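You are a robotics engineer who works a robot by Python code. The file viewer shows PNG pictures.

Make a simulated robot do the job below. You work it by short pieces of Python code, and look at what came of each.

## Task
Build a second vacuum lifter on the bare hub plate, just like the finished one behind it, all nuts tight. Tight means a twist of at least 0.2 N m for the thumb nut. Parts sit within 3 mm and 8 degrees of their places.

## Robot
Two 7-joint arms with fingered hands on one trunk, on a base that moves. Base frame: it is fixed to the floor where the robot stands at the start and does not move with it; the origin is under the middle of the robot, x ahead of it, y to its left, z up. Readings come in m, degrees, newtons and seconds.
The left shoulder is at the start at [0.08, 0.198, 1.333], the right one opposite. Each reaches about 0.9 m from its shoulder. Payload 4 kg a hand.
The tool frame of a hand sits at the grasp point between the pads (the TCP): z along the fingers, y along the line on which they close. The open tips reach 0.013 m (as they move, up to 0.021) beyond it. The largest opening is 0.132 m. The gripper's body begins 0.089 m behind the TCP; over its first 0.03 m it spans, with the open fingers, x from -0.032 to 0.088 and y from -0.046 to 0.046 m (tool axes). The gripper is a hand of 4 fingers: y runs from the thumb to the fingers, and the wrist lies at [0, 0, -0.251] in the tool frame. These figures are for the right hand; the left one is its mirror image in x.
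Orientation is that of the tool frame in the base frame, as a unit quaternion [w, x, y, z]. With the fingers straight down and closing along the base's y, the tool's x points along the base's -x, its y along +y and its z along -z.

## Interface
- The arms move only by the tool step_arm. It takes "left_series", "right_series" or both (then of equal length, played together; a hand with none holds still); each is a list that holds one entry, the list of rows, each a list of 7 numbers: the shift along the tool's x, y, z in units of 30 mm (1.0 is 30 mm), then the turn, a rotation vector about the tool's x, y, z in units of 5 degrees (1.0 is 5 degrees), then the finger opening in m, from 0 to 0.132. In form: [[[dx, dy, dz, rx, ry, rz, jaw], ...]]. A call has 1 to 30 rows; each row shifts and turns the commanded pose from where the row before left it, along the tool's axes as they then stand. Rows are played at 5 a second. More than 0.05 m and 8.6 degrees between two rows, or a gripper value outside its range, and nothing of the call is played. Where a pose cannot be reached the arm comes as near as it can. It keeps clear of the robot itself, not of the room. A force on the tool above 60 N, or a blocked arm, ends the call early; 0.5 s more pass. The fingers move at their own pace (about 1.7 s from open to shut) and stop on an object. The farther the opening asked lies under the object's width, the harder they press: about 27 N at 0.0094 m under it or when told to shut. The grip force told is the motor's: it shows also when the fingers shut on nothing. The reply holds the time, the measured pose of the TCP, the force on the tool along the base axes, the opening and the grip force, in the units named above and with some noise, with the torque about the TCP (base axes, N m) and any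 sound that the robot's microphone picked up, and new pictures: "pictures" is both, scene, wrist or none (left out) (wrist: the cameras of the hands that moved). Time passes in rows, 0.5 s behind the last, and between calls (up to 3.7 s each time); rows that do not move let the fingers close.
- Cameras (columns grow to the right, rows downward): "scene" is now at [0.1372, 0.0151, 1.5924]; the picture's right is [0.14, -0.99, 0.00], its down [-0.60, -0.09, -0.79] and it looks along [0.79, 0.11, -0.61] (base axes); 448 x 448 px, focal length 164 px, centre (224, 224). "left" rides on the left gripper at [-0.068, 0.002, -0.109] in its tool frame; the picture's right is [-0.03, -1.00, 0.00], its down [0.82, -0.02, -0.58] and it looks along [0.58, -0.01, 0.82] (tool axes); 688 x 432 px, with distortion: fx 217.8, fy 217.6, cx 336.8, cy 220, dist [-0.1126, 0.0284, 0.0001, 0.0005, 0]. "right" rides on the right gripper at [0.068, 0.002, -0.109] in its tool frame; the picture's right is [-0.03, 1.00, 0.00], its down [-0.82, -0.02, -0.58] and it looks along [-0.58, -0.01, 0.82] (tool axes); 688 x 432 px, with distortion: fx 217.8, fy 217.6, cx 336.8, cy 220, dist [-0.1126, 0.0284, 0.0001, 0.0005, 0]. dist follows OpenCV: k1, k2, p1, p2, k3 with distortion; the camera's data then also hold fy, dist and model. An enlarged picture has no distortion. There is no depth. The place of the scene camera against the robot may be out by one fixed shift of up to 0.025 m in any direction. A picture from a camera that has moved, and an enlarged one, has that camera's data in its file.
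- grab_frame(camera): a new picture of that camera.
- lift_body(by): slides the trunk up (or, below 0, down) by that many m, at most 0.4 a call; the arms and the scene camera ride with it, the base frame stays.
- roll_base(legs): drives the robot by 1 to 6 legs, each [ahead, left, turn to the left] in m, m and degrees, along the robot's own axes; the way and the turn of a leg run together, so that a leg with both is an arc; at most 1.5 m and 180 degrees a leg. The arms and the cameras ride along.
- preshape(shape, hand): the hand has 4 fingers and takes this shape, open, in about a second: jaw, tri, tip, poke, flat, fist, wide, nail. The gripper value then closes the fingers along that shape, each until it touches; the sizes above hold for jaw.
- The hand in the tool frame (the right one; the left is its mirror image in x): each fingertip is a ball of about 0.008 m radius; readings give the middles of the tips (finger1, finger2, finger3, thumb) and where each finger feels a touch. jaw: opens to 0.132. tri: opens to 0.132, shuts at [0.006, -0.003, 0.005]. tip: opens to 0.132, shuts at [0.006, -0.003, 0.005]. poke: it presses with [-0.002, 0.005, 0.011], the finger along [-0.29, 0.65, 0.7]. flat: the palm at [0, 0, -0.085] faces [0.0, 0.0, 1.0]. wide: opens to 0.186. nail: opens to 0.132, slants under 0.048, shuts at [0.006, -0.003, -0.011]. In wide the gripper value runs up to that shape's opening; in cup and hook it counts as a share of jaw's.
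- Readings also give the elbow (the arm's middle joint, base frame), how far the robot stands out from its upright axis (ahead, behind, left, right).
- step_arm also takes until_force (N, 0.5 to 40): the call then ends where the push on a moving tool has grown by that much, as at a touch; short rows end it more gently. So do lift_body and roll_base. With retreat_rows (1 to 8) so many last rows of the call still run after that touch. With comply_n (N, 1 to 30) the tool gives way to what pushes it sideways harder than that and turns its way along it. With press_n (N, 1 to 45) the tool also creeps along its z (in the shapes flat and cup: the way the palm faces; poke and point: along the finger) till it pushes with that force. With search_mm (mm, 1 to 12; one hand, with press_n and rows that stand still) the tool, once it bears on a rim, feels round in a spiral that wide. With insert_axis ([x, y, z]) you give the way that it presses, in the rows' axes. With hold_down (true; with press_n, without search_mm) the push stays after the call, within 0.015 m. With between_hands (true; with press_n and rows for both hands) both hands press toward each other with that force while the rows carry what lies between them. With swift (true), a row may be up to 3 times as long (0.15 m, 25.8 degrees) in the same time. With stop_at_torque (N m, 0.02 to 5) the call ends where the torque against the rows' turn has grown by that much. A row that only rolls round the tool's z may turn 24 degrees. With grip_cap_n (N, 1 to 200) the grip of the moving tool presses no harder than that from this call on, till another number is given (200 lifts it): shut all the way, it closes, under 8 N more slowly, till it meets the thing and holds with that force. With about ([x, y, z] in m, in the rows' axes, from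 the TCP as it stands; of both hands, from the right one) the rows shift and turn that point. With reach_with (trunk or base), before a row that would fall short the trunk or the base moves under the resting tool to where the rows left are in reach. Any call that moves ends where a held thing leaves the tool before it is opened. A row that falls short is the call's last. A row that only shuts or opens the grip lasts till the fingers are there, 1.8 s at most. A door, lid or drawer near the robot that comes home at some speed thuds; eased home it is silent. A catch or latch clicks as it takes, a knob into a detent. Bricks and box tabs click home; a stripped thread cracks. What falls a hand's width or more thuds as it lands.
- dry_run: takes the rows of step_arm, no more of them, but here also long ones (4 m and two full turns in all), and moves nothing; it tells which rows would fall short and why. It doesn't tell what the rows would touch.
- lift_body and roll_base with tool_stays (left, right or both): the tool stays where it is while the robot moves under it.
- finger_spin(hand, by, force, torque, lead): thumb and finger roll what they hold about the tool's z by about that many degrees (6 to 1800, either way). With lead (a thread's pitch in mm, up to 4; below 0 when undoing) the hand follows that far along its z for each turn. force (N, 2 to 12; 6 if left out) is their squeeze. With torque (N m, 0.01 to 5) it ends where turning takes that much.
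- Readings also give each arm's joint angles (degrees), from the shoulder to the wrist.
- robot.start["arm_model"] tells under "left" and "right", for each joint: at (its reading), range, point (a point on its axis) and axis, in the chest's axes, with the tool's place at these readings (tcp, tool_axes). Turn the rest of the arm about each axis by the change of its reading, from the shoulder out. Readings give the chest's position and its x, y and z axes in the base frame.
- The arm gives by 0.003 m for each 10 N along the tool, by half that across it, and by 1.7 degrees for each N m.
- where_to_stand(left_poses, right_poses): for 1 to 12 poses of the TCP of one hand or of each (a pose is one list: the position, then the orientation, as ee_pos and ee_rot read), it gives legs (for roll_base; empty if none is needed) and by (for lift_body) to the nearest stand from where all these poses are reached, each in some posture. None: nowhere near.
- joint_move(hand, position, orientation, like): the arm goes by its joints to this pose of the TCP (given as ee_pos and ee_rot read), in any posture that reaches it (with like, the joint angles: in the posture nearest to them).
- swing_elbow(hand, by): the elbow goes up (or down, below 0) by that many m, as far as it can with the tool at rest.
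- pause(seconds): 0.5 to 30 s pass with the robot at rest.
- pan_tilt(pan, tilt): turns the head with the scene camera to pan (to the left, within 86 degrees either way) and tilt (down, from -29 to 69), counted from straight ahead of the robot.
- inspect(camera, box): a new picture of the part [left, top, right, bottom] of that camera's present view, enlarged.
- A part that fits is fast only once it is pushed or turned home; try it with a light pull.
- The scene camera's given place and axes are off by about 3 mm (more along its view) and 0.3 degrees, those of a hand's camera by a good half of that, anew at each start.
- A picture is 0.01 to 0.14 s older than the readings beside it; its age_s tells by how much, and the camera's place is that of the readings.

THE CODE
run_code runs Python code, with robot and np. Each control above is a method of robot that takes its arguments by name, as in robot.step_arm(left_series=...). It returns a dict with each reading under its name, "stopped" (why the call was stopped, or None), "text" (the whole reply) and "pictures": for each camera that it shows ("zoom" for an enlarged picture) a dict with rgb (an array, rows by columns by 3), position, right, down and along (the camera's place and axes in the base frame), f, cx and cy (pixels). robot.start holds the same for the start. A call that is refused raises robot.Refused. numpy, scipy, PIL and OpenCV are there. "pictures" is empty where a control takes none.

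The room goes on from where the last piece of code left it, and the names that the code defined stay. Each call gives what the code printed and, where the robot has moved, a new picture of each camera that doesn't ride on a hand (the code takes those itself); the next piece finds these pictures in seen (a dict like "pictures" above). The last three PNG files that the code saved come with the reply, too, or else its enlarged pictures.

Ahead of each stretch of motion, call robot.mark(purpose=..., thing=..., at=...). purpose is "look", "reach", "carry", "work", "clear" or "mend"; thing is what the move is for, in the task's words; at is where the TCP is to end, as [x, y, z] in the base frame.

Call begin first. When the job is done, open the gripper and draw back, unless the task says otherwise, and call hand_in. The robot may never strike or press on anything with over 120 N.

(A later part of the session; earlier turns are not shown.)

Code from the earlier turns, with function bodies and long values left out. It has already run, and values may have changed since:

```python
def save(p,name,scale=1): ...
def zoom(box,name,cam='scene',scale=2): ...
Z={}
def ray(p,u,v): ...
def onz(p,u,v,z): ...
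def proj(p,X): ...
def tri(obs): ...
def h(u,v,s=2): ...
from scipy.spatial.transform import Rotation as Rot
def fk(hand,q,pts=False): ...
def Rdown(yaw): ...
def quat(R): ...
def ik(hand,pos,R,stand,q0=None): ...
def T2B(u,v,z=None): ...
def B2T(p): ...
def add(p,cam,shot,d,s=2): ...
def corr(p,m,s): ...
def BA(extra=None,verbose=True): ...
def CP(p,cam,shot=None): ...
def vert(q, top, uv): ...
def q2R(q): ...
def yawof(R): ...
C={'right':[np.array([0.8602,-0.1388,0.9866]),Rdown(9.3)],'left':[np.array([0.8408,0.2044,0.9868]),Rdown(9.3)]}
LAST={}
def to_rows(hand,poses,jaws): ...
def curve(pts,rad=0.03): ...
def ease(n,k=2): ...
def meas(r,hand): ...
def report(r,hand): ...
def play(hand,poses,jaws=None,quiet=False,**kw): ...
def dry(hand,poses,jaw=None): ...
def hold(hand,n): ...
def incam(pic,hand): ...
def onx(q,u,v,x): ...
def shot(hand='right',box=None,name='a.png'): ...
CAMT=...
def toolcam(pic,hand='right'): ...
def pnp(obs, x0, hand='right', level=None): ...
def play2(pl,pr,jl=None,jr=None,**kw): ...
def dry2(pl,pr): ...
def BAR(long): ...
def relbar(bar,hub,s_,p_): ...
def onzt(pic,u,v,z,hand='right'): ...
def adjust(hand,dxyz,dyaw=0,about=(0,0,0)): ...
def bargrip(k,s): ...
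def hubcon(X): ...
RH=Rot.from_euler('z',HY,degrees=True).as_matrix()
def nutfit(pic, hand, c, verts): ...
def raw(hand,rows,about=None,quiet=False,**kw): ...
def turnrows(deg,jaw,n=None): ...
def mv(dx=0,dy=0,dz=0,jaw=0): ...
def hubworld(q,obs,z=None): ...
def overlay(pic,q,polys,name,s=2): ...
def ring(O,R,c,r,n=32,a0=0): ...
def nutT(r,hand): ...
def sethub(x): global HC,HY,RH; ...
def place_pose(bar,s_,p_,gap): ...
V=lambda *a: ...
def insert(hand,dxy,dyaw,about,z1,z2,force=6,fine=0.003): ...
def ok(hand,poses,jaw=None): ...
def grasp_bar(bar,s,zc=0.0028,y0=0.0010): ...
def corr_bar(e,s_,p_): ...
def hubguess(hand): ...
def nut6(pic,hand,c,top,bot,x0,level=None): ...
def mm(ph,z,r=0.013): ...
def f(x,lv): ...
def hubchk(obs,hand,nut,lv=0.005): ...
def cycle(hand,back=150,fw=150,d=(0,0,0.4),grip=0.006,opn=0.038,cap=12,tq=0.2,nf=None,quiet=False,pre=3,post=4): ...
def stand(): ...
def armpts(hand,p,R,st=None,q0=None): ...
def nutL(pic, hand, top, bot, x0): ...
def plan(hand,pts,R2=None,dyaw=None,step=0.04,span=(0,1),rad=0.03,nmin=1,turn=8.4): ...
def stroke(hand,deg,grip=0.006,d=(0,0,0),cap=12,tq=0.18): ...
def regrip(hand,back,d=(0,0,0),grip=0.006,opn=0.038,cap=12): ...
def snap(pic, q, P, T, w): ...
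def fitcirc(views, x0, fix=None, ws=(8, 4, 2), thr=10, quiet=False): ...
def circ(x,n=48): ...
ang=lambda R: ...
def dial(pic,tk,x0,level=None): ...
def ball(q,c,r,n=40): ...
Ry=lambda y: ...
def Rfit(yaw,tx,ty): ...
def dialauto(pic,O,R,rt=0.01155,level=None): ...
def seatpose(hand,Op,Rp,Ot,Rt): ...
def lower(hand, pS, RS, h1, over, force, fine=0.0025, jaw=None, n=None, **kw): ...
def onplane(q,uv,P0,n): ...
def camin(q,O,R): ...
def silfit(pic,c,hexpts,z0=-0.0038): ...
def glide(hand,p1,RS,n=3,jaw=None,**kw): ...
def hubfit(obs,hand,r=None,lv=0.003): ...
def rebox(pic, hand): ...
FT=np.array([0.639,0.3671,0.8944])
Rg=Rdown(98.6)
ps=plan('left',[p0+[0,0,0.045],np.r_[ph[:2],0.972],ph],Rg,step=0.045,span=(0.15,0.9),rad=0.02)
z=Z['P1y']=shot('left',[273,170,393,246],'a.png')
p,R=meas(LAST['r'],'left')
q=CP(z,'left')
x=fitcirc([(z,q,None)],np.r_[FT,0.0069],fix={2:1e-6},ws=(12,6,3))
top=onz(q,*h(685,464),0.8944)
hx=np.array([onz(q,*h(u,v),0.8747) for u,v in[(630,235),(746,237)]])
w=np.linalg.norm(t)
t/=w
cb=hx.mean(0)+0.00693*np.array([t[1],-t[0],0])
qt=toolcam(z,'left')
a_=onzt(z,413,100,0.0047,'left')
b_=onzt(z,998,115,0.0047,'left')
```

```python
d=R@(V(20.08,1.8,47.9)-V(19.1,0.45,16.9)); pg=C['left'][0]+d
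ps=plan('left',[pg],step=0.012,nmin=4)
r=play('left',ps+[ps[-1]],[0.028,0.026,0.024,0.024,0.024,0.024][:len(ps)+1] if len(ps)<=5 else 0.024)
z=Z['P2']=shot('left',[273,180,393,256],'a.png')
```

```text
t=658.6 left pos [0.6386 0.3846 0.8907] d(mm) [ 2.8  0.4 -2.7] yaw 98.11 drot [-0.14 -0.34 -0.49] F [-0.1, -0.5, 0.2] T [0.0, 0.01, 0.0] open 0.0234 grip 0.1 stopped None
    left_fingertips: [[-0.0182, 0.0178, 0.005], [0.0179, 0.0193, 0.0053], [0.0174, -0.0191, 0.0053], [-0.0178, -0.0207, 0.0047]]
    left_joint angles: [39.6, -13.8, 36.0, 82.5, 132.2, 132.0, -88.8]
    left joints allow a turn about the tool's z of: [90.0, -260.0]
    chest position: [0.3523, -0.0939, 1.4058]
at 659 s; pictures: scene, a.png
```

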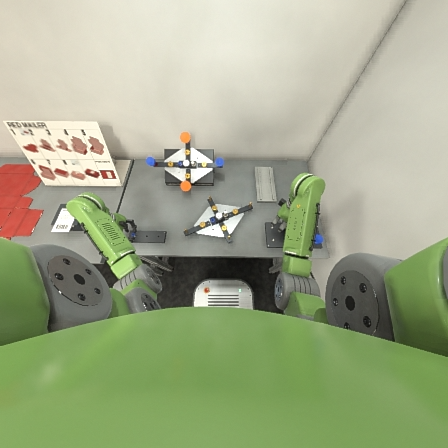

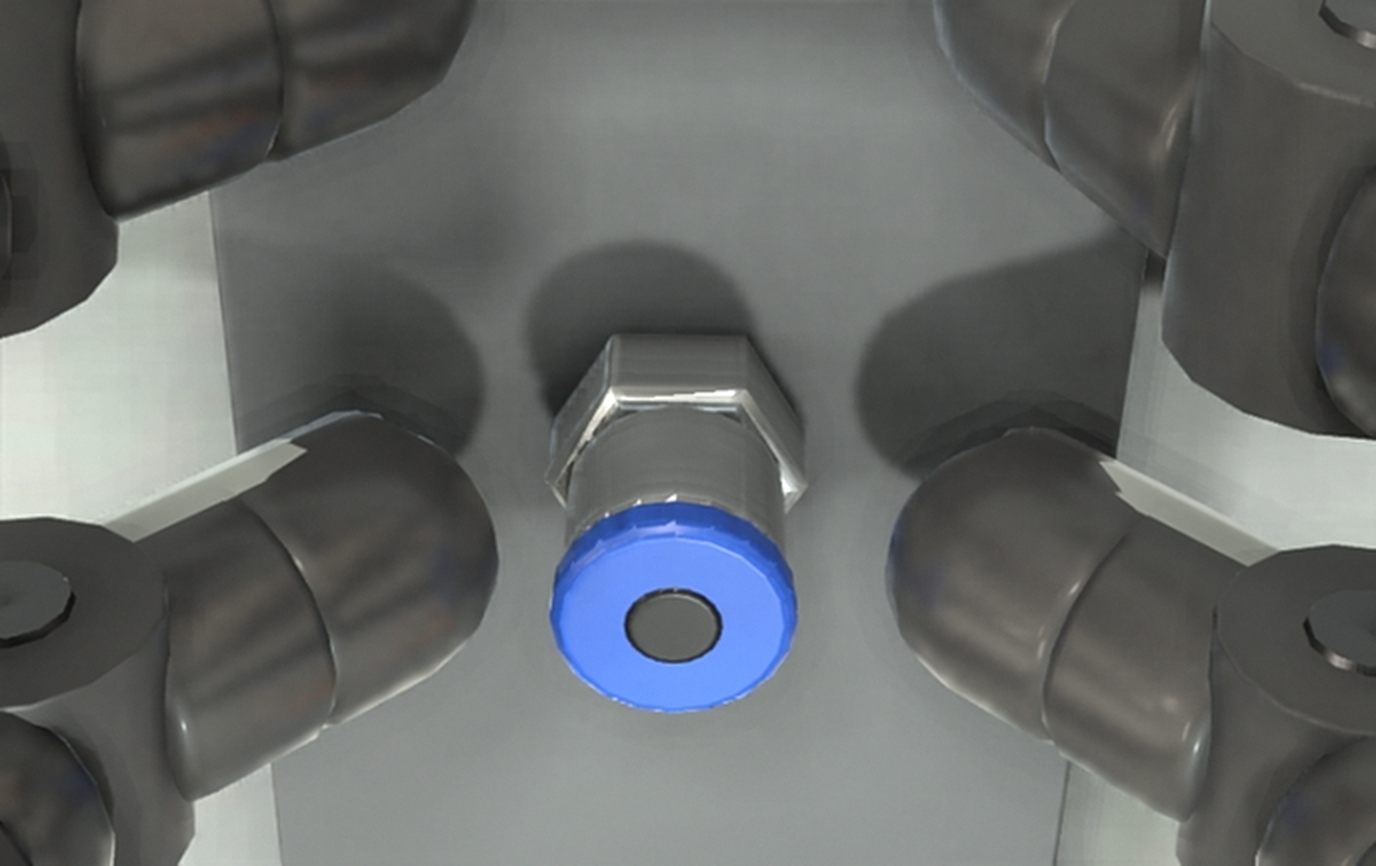

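```python
p,R=meas(LAST['r'],'left'); q=CP(z,'left')
top2=onz(q,*h(673,625),0.8944); hx=np.array([onz(q,*h(u,v),0.8747) for u,v in[(611,334),(748,337)]])
t=hx[1]-hx[0]; w=np.linalg.norm(t); t/=w; cb2=hx.mean(0)+0.00693*np.array([t[1],-t[0],0])
print('top',top2,'hex side',w,'base',cb2,np.degrees(np.arctan2(t[1],t[0])))
print('top tool',R.T@(top2-p)*1000,'base tool',R.T@(cb2-p)*1000)
a_=onzt(z,498,560,0.005,'left'); b_=onzt(z,886,572,0.005,'left'); print((a_+b_)/2*1000)
print(LAST['r']['right_ee_pos'])
```

```text
top [0.6379 0.3674 0.8944] hex side 0.008247533598393773 base [0.6379 0.3668 0.8747] 8.229347545473884
top tool [16.8959  3.1165 -3.6626] base tool [17.4779  3.2496 16.039 ]
[19.8389  0.421   5.    ]
[0.787, -0.2876, 0.9337]
at 659 s; pictures: none, as the robot has not moved
```

```python
def campose(pic,hand):
    # the TCP's pose that goes with a hand camera's picture
    c=CAMT[hand]; A=np.stack([pic['right'],pic['down'],pic['along']],1); B=np.stack([c['right'],c['down'],c['along']],1)
    U,_,Vt=np.linalg.svd(A@np.linalg.inv(B)); R=U@Vt; return np.array(pic['position'])-R@c['position'],R
print(campose(z,'left')[0],campose(Z['P1y'],'left')[0])
z=Z['P3']=shot('left',[273,180,393,256],'a.png'); print(campose(z,'left')[0],C['left'][0])
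```

```text
[0.6369 0.3842 0.89  ] [0.6371 0.3842 0.9221]
[0.6369 0.3842 0.89  ] [0.6358 0.3842 0.8934]
at 659 s; pictures: a.png
```

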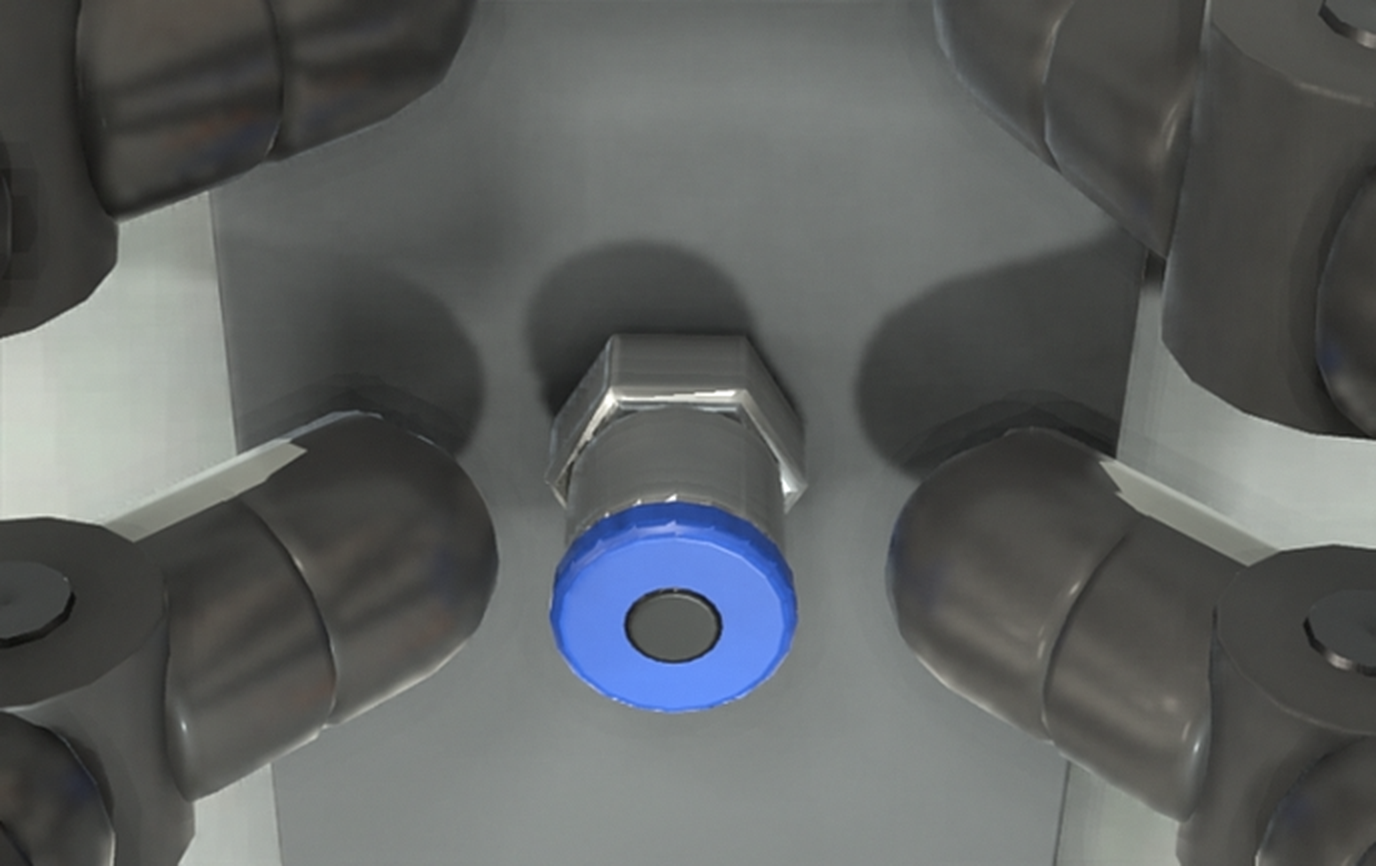

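```python
for zb in (0.0133,0.0153,0.0173):
    tp=onzt(z,673,625,zb-0.0197,'left'); hx=np.array([onzt(z,u,v,zb,'left') for u,v in[(611,334),(748,337)]])
    print(zb,tp*1000,(hx.mean(0)+[0.007,0,0])*1000,np.linalg.norm(hx[1]-hx[0])*1000)
y=Z['P1y']
for zb in (0.0454,0.0474,0.0494):
    tp=onzt(y,685,464,zb-0.0197,'left'); hx=np.array([onzt(y,u,v,zb,'left') for u,v in[(630,235),(746,237)]])
    print(zb,tp*1000,(hx.mean(0)+[0.007,0,0])*1000,np.linalg.norm(hx[1]-hx[0])*1000)
# shadows on the rack
S=lambda u,v:onzt(z,u,v,0.0153,'left')*1000
print('tip shadows',S(487,390),S(856,385),'cap shadow',S(528,322),S(640,241))
```

```text
0.0133 [15.0461  1.3411 -6.4   ] [16.0502  1.5146 13.3   ] 8.112028071760397
0.0153 [16.6792  1.3687 -4.4   ] [17.3226  1.5405 15.3   ] 8.244521598923152
0.0173 [18.3122  1.3963 -2.4   ] [18.595   1.5665 17.3   ] 8.377015126085908
0.0454 [17.9948  1.3052 25.7   ] [18.5559  1.5977 45.4   ] 8.18894441723613
0.0474 [19.2828  1.3256 27.7   ] [19.5964  1.6193 47.4   ] 8.294914717345666
0.0494 [20.5709  1.3461 29.7   ] [20.637  1.641 49.4  ] 8.400885017455204
tip shadows [14.6182 13.2482 15.3   ] [13.5728 -9.2724 15.3   ] cap shadow [ 9.6369 10.638  15.3   ] [ 3.8349  3.9524 15.3   ]
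at 659 s; pictures: none, as the robot has not moved
```

```python
p,R=C['left']; pg=p+R@V(-1.5,1.0,-0.3)
r=play('left',[(pg,R)]*6,[0.024,0.0,0,0,0,0],grip_cap_n=12)
z=Z['P4']=shot('left',[273,180,393,256],'a.png')
```

```text
t=660.7 left pos [0.6373 0.3865 0.8914] d(mm) [ 2.7  1.  -2.3] yaw 98.19 drot [-0.3  -0.35 -0.41] F [-0.1, -0.4, 0.2] T [0.0, -0.02, 0.02] open 0.0028 grip 12.1 stopped None
    left_mean force: [-0.07, 0.06, -0.05]
    left_fingertips: [[-0.0185, 0.0066, 0.004], [0.0184, 0.0111, 0.0056], [0.0174, -0.0127, 0.0054], [-0.0183, -0.0051, 0.0042]]
    left_touch: [-, [0.0187, 0.0054, 0.0047], [0.0189, -0.0068, 0.0055], -]
    left_joint angles: [39.9, -13.9, 36.1, 82.5, 132.2, 132.0, -89.1]
    left joints allow a turn about the tool's z of: [90.0, -260.0]
    chest position: [0.3524, -0.0939, 1.4059]
at 661 s; pictures: scene, a.png
```

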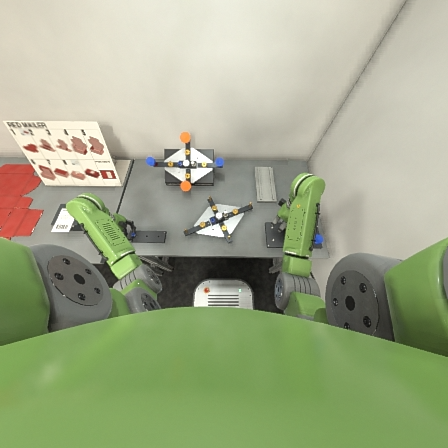

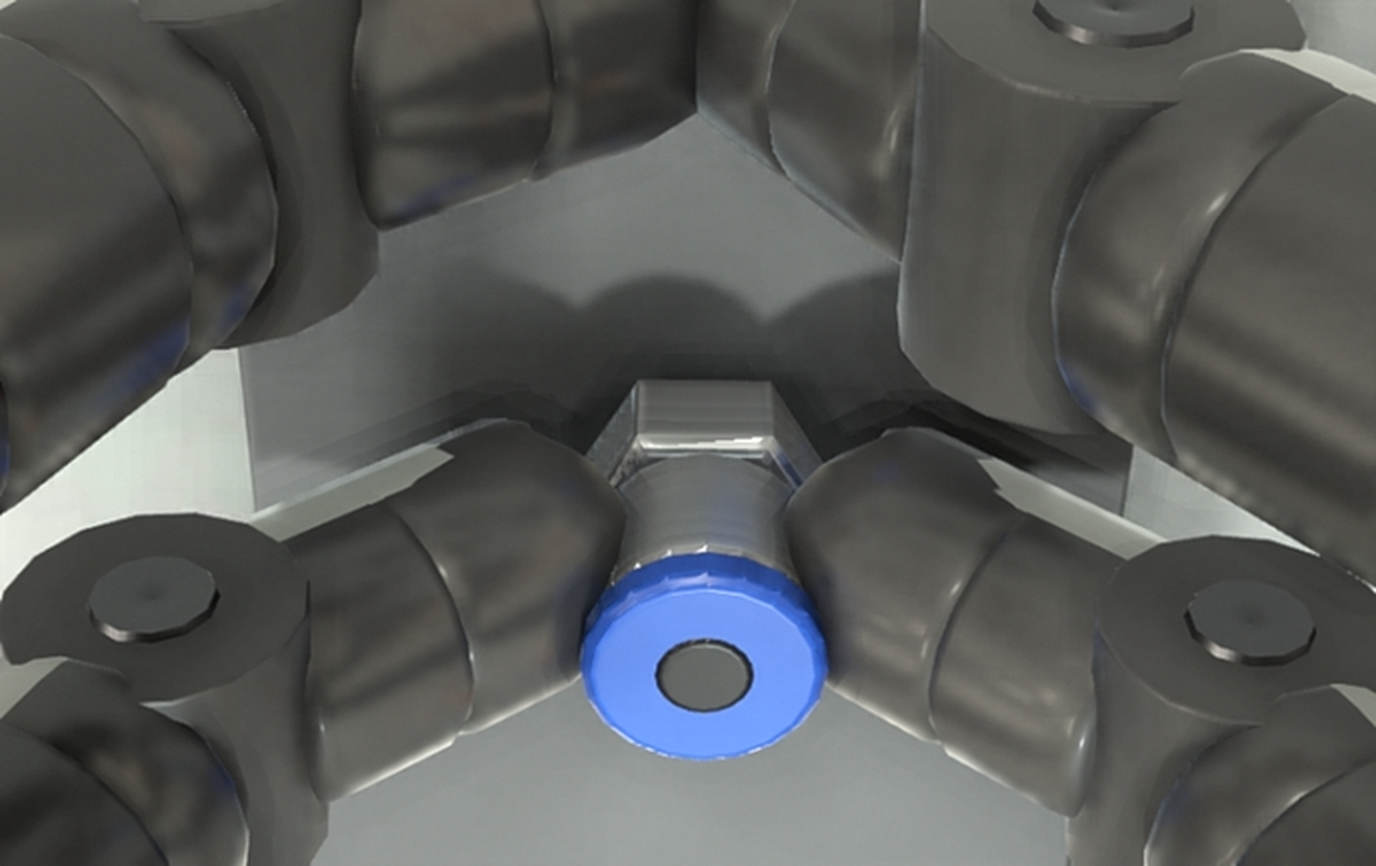

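```python
HCL=np.array([0.7847,-0.0091,0.8751]); BP=HCL+RH@V(0,33.35,22)
Rp=Rdown(123.35); pS=BP-Rp@V(20.5,-0.2,17.0); p0=C['left'][0].copy()
robot.mark(purpose='carry',thing='push-in fitting into the blue port of the manifold',at=[float(x) for x in pS])
r=play('left',[(p0+[0,0,dz],C['left'][1]) for dz in (0.003,0.008,0.015)],quiet=True) if False else None
R0=C['left'][1].copy(); ps0=[(p0+[0,0,dz],R0) for dz in (0.003,0.008,0.015)]
keep=[C['left'][0].copy(),R0]; C['left']=[ps0[-1][0],R0]
ph=pS+[0,0,0.0165]
ps=ps0+plan('left',[np.r_[p0[:2],0.968],np.r_[ph[:2],0.968],ph],Rp,step=0.04,span=(0.15,0.85),rad=0.025); C['left']=keep
print(len(ps),ok('left',ps))
r=play('left',ps+[ps[-1]])
Z['P5']=shot('left',None,'a.png'); z=Z['P5z']=shot('left',[263,160,403,248],'b.png')
```

```text
17 True
t=665.3 left pos [0.7543 0.0377 0.9303] d(mm) [-0.6  1.9 -0.3] yaw 123.13 drot [-0.22 -0.4  -0.22] F [0.2, 0.3, -0.4] T [0.01, -0.02, -0.03] open 0.0028 grip 11.9 stopped None
    left_fingertips: [[-0.0185, 0.0066, 0.004], [0.0184, 0.0111, 0.0056], [0.0174, -0.0127, 0.0054], [-0.0183, -0.0051, 0.0042]]
    left_touch: [-, [0.0184, 0.0058, 0.0049], [0.0186, -0.0071, 0.0047], -]
    left_joint angles: [-21.2, -4.6, 21.1, 97.6, 118.4, 150.0, -16.7]
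    left joints allow a turn about the tool's z of: [170.0, -200.0]
    chest position: [0.3526, -0.0949, 1.4084]
at 665 s; pictures: scene, a.png, b.png
```

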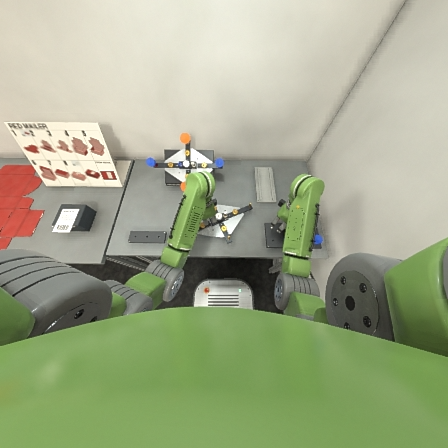

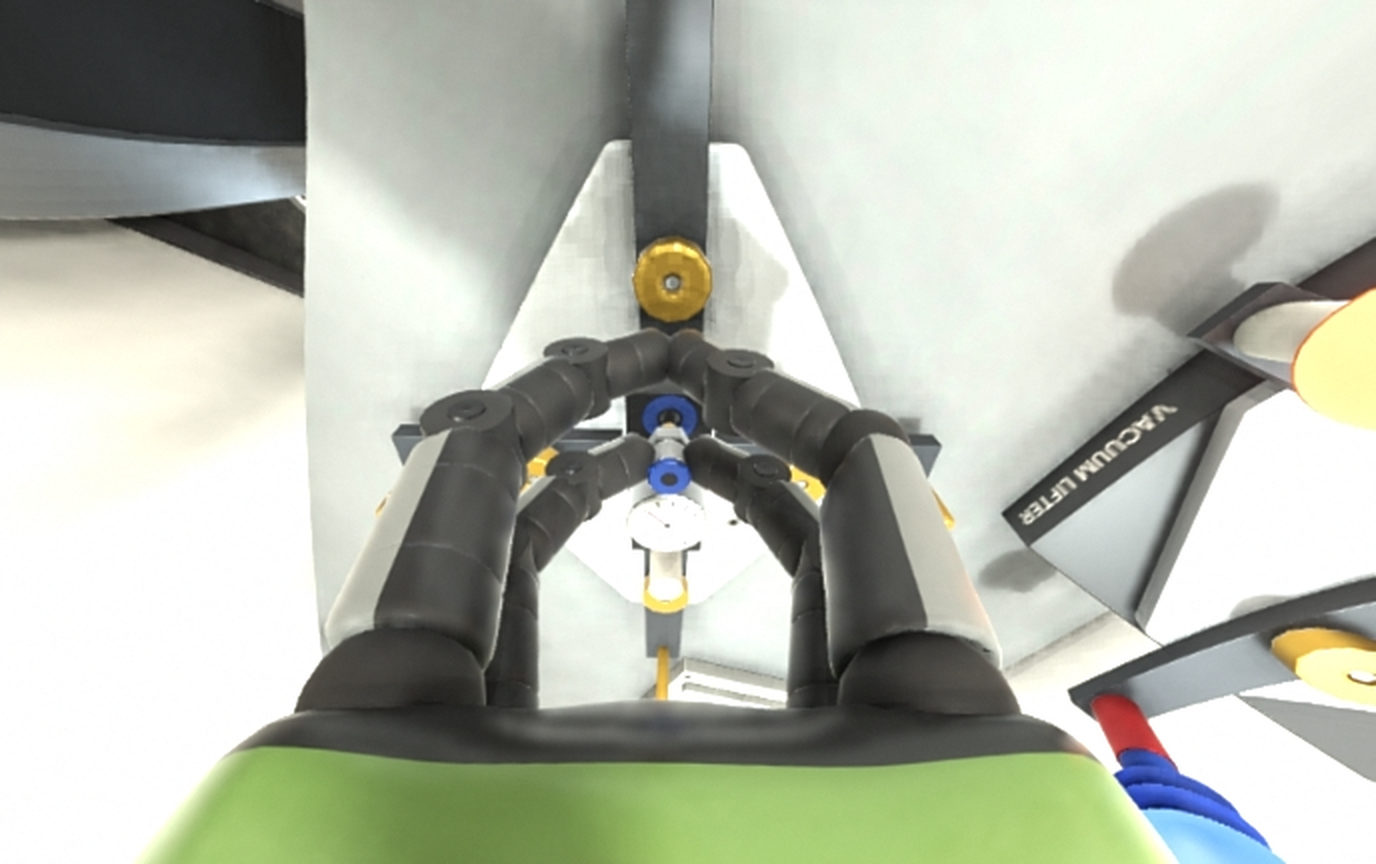

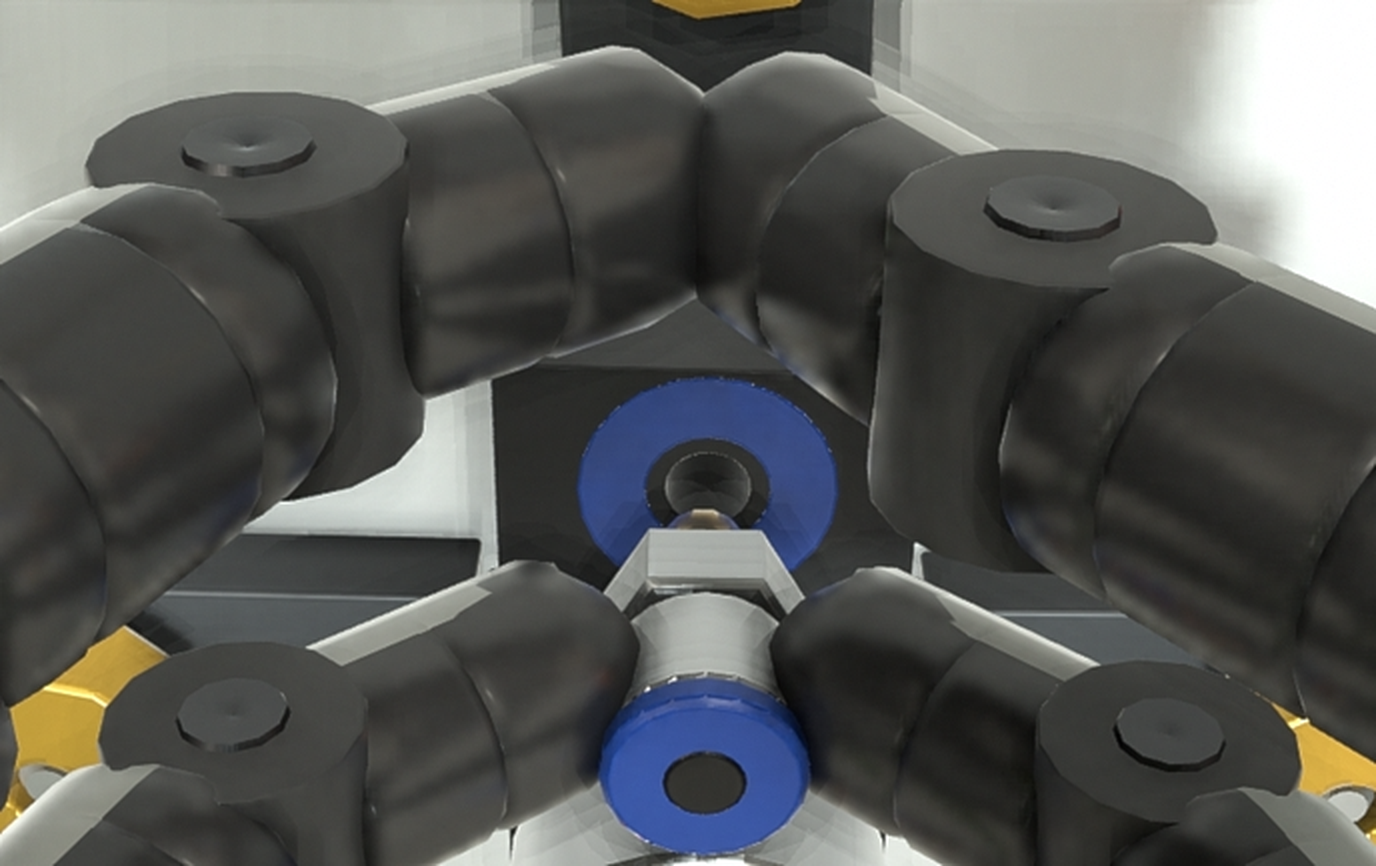

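```python
print('grasp TCP',campose(Z['P4'],'left')[0],'now',campose(z,'left')[0])
y=Z['P4']
for zb in (0.015,0.016,0.017):
    tp=onzt(y,704,676,zb-0.0192,'left'); hx=np.array([onzt(y,u,v,zb,'left') for u,v in[(637,379),(773,381)]])
    print('in rack',zb,tp*1000,(hx.mean(0)+[0.007,0,0])*1000,np.linalg.norm(hx[1]-hx[0])*1000)
    tp=onzt(z,705,783,zb-0.0192,'left'); hx=np.array([onzt(z,u,v,zb,'left') for u,v in[(649,528),(764,530)]])
    print('now    ',zb,tp*1000,(hx.mean(0)+[0.007,0,0])*1000,np.linalg.norm(hx[1]-hx[0])*1000,'stem edge',onzt(z,706,510,zb+0.010,'left')*1000)
p,R=campose(z,'left'); Rh=R.T@RH; O=R.T@(HCL-p); qz=camin(toolcam(z,'left'),O,Rh)
xb=fitcirc([(z,qz,list(range(-30,211,4)))],[0.0,0.0333,0.022,0.0104],fix={2:1e-6},ws=(20,10,4,2))
print('port in tool',(O+Rh@xb[:3])*1000)
overlay(z,qz,[(circ(xb),(255,0,0))],'a.png')
Z['P5a']=shot('left',[195,120,475,320],'b.png')
```

```text
grasp TCP [0.636  0.3855 0.8918] now [0.7531 0.0371 0.9308]
in rack 0.015 [20.471  -0.4143 -4.2   ] [20.2862 -0.0589 15.    ] 8.266825078931445
now     0.015 [20.6891 -0.5968 -4.2   ] [20.4673 -0.3015 15.    ] 8.165175592188874 stem edge [18.3624 -0.2434 25.    ]
in rack 0.016 [21.3221 -0.4175 -3.2   ] [20.9477 -0.0587 16.    ] 8.333411568130117
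now     0.016 [21.5423 -0.6018 -3.2   ] [21.1304 -0.3033 16.    ] 8.230943329038675 stem edge [19.0125 -0.2447 26.    ]
in rack 0.017 [22.1732 -0.4208 -2.2   ] [21.6093 -0.0586 17.    ] 8.399998057328784
now     0.017 [22.3954 -0.6068 -2.2   ] [21.7934 -0.3051 17.    ] 8.296711065888477 stem edge [19.6627 -0.2459 27.    ]
[-0.55 33.45 22.   10.47] median px 0.21 n 81
port in tool [22.2264 -0.3313 33.9182]
at 665 s; pictures: a.png, b.png
```

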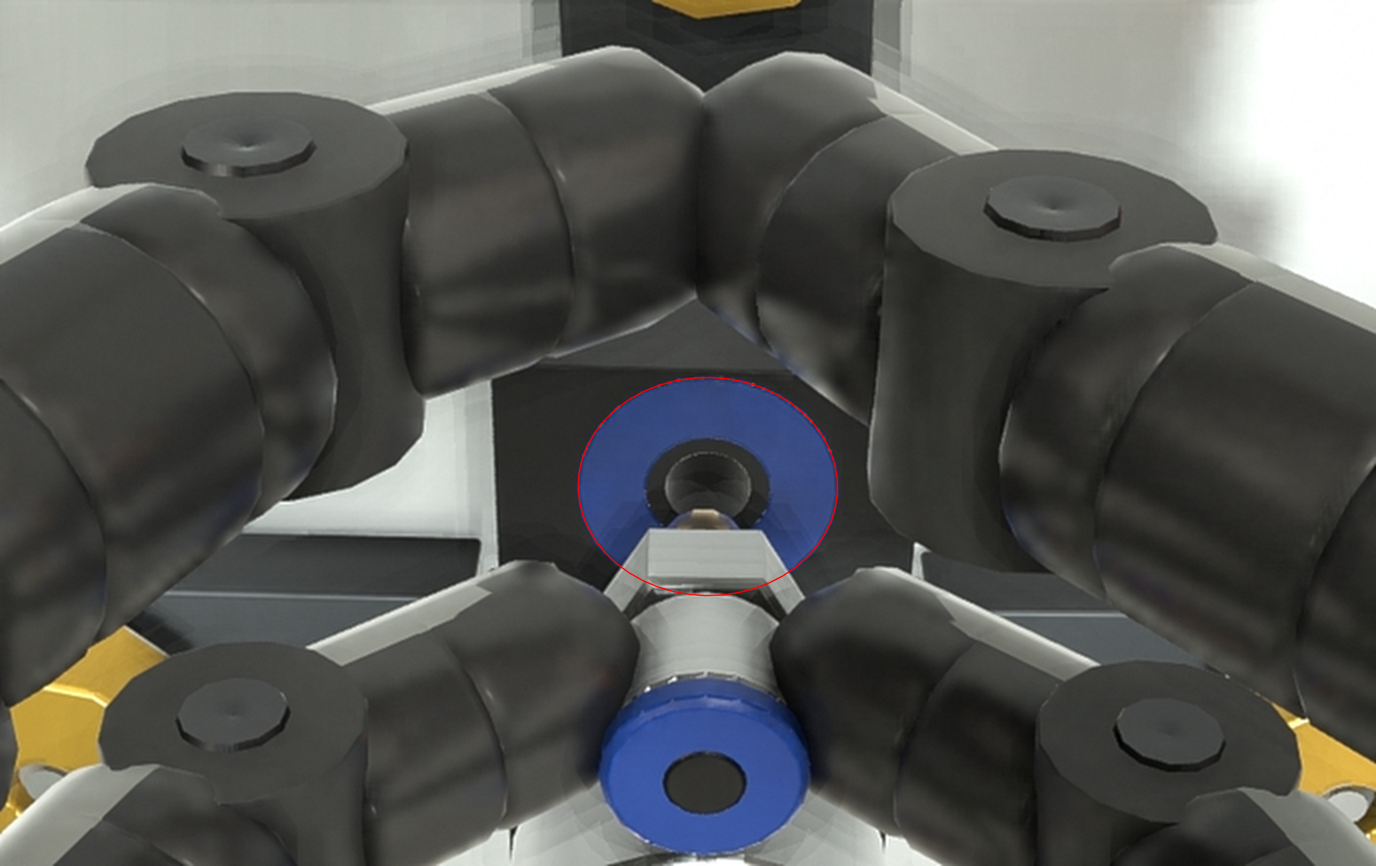

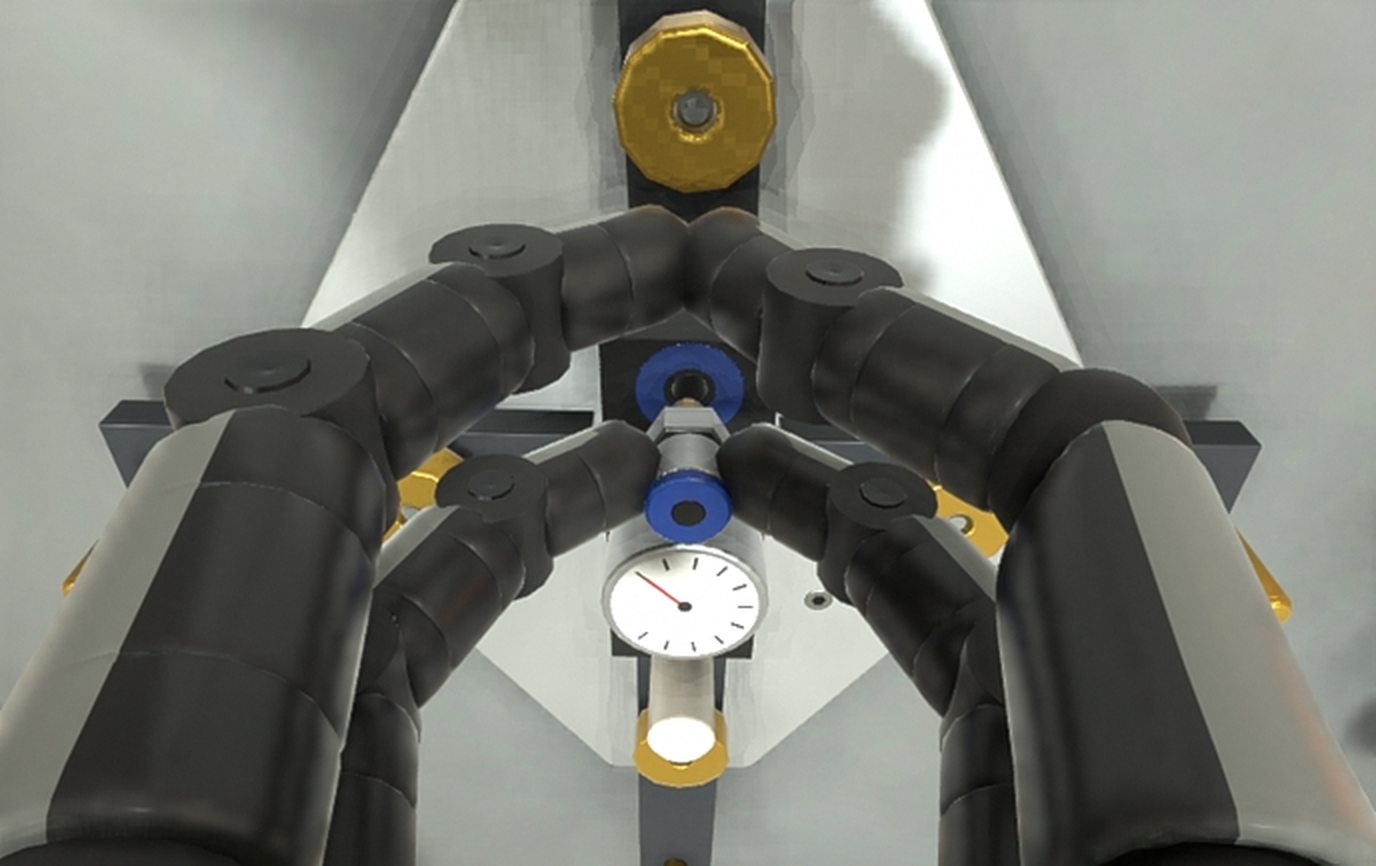

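```python
Of=V(21.3,-0.3,16.3); pc,Rc=C['left']
d=Rc@(V(21.95,-0.33,33.5)-Of); pS=pc+d; print(d*1000)
r=glide('left',pS+[0,0,0.012],Rc,n=2)
def portchk(name='a.png'):
    z=shot('left',[283,185,383,248],name); p,R=campose(z,'left'); Rh=R.T@RH; O=R.T@(HCL-p); qz=camin(toolcam(z,'left'),O,Rh)
    xb=fitcirc([(z,qz,list(range(-10,191,4)))],[0.0,0.0333,0.022,0.0104],fix={2:1e-6},ws=(24,12,6,3)); pt=O+Rh@xb[:3]
    print('port in tool',pt*1000); overlay(z,qz,[(circ(xb),(255,0,0)),(circ(np.r_[xb[:3],0.0034]),(255,0,0))],name); return z,pt
z,pt=portchk(); Z['P6']=z
```

```text
[  0.3824  -0.5265 -17.2   ]
t=666.3 left pos [0.7541 0.0357 0.9257] d(mm) [-1.2  0.5  0.3] yaw 123.13 drot [-0.22 -0.4  -0.22] F [-0.8, -0.4, 0.0] T [0.0, 0.0, 0.05] open 0.0028 grip 12.3 stopped None
    left_fingertips: [[-0.0185, 0.0066, 0.004], [0.0184, 0.0111, 0.0056], [0.0174, -0.0127, 0.0054], [-0.0183, -0.0051, 0.0042]]
    left_touch: [-, [0.0195, 0.006, 0.0049], [0.0188, -0.0074, 0.0051], -]
    left_joint angles: [-21.3, -4.1, 19.7, 97.7, 120.0, 148.0, -15.0]
    left joints allow a turn about the tool's z of: [170.0, -190.0]
    chest position: [0.3527, -0.0949, 1.4084]
[ 0.13 33.04 22.   10.5 ] median px 0.2 n 71
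port in tool [22.8011 -0.3474 28.5656]
at 666 s; pictures: scene, a.png
```

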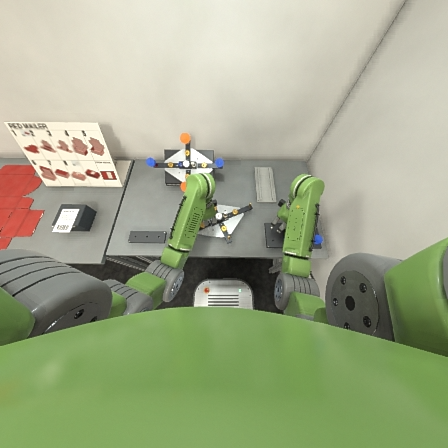

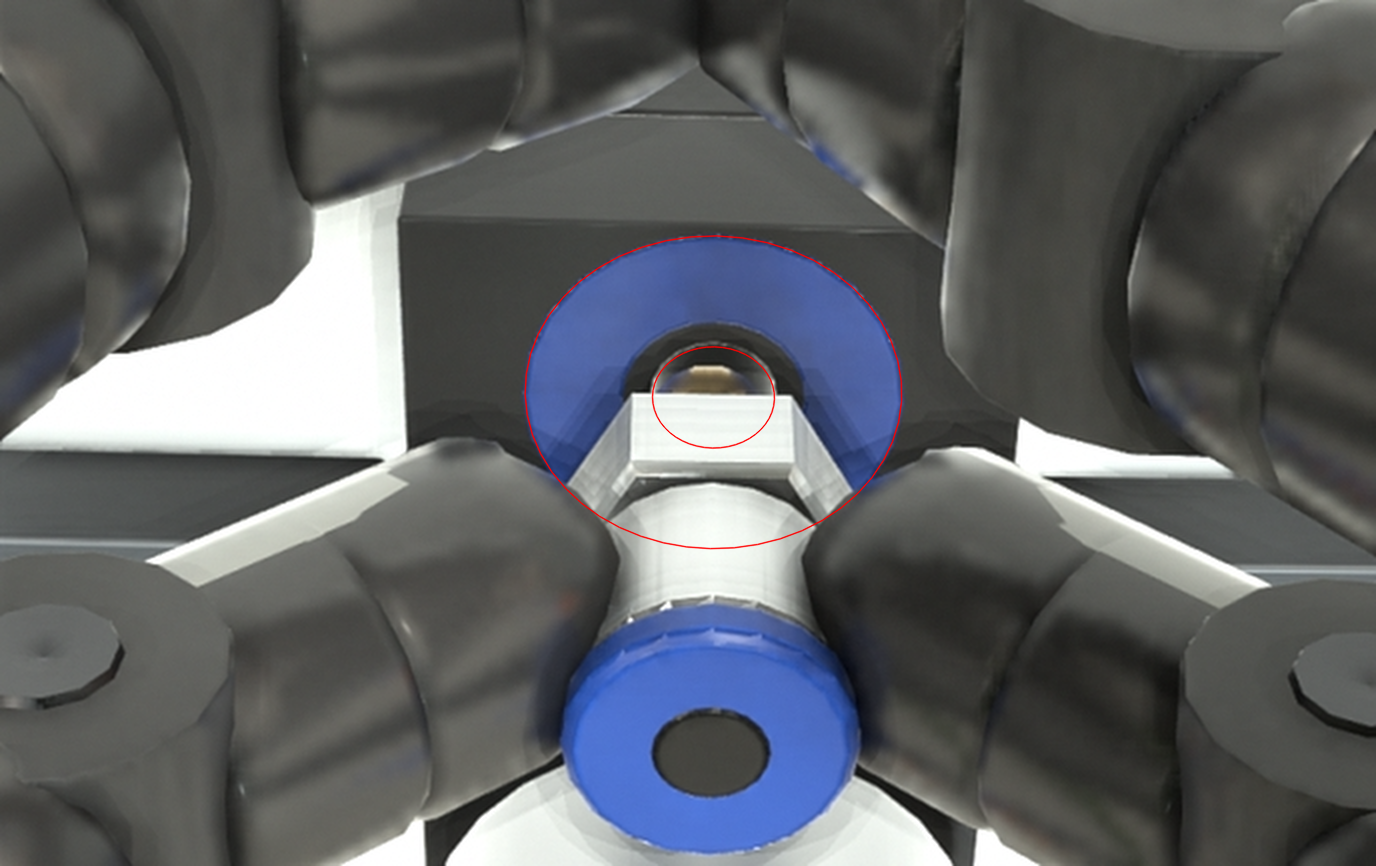

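```python
pc,Rc=C['left']; pS=pc+Rc@V(0.6,0,11.9)
r=lower('left',pS,Rc,0.0112,0.003,5,n=1)
Z['P7']=shot('left',[283,185,383,248],'a.png')
```

```text
t=668.4 left pos [0.7552 0.0359 0.9137] d(mm) [-0.4  1.2  3.2] yaw 123.18 drot [-0.27 -0.5  -0.17] F [-1.1, 2.1, 3.7] T [-0.01, -0.03, -0.02] open 0.0028 grip 12.0 stopped stopped in row 8 (left hand): the force on the tool changed by as much as was asked; the commanded pose now lies on the row's line, as far along as the tool got
    left_fingertips: [[-0.0185, 0.0066, 0.004], [0.0184, 0.0111, 0.0056], [0.018, -0.0116, 0.0041], [-0.0183, -0.0051, 0.0042]]
    left_touch: [-, [0.0185, 0.006, 0.0044], [0.019, -0.0072, 0.0051], -]
    left_joint angles: [-21.4, -3.3, 17.3, 97.6, 123.0, 144.2, -11.8]
    left joints allow a turn about the tool's z of: [170.0, -180.0]
    chest position: [0.3524, -0.0948, 1.4084]
    heard: snap
    stopped in row 8 (left hand): the force on the tool changed by as much as was asked; the commanded pose now lies on the row's line, as far along as the tool got
went down 12.0 of 11.9
at 668 s; pictures: scene, a.png
```

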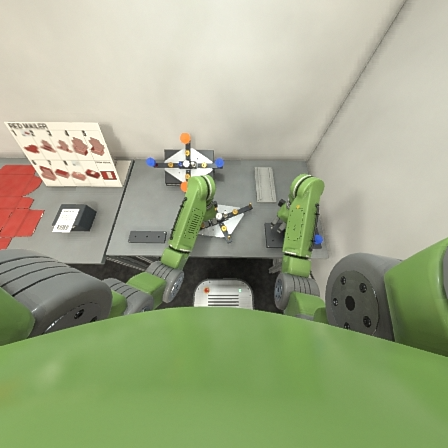

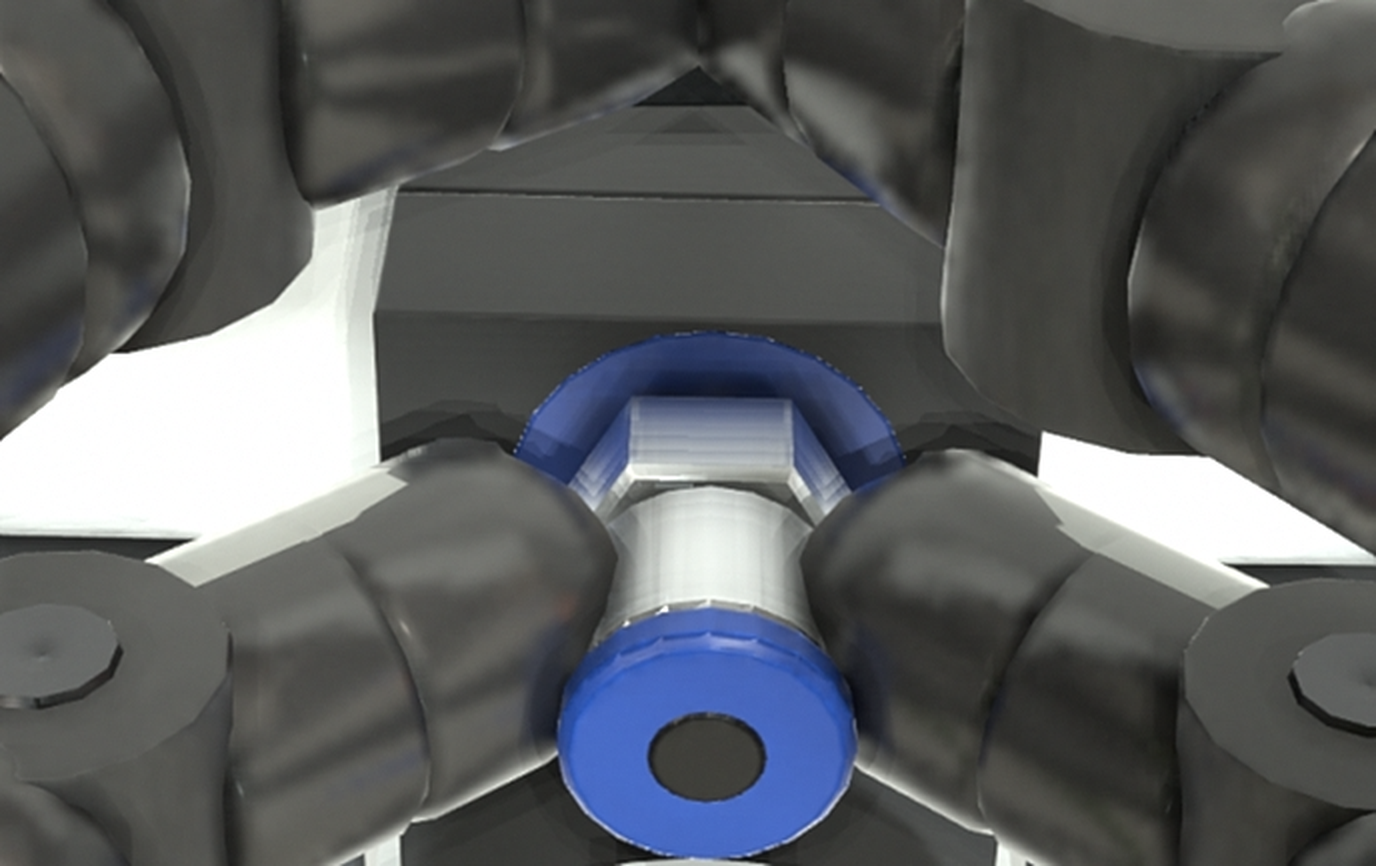

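```python
p0=C['left'][0].copy(); PK=np.array([0.62,0.40,1.04])
robot.mark(purpose='clear',thing='push-in fitting',at=[float(x) for x in PK])
h0=[(p0+[0,0,0.0005],C['left'][1].copy())]*3
ps=plan('left',[p0+[0,0,0.06],PK],Rdown(100),step=0.045,span=(0.2,1),rad=0.02)
print(len(ps),ok('left',ps))
r=play('left',h0+ps,0.03)
Z['W3']=shot('right',None,'a.png'); Z['W3z']=shot('right',[266,110,406,198],'b.png')
```

```text
12 True
t=673.2 left pos [0.6221 0.4026 1.0343] d(mm) [ 2.1  2.6 -5.7] yaw 99.82 drot [-0.46 -0.37 -0.18] F [0.2, 0.1, 0.1] T [0.02, 0.01, 0.02] open 0.0306 grip 0.0 stopped None
    left_fingertips: [[-0.0178, 0.0228, 0.0049], [0.0178, 0.0232, 0.0045], [0.0189, -0.0223, 0.0048], [-0.0177, -0.0226, 0.0051]]
    left_joint angles: [43.6, -29.1, 81.7, 62.7, 114.7, 154.7, -108.5]
    left joints allow a turn about the tool's z of: [70.0, -280.0]
    chest position: [0.3522, -0.0944, 1.4089]
at 673 s; pictures: scene, a.png, b.png
```

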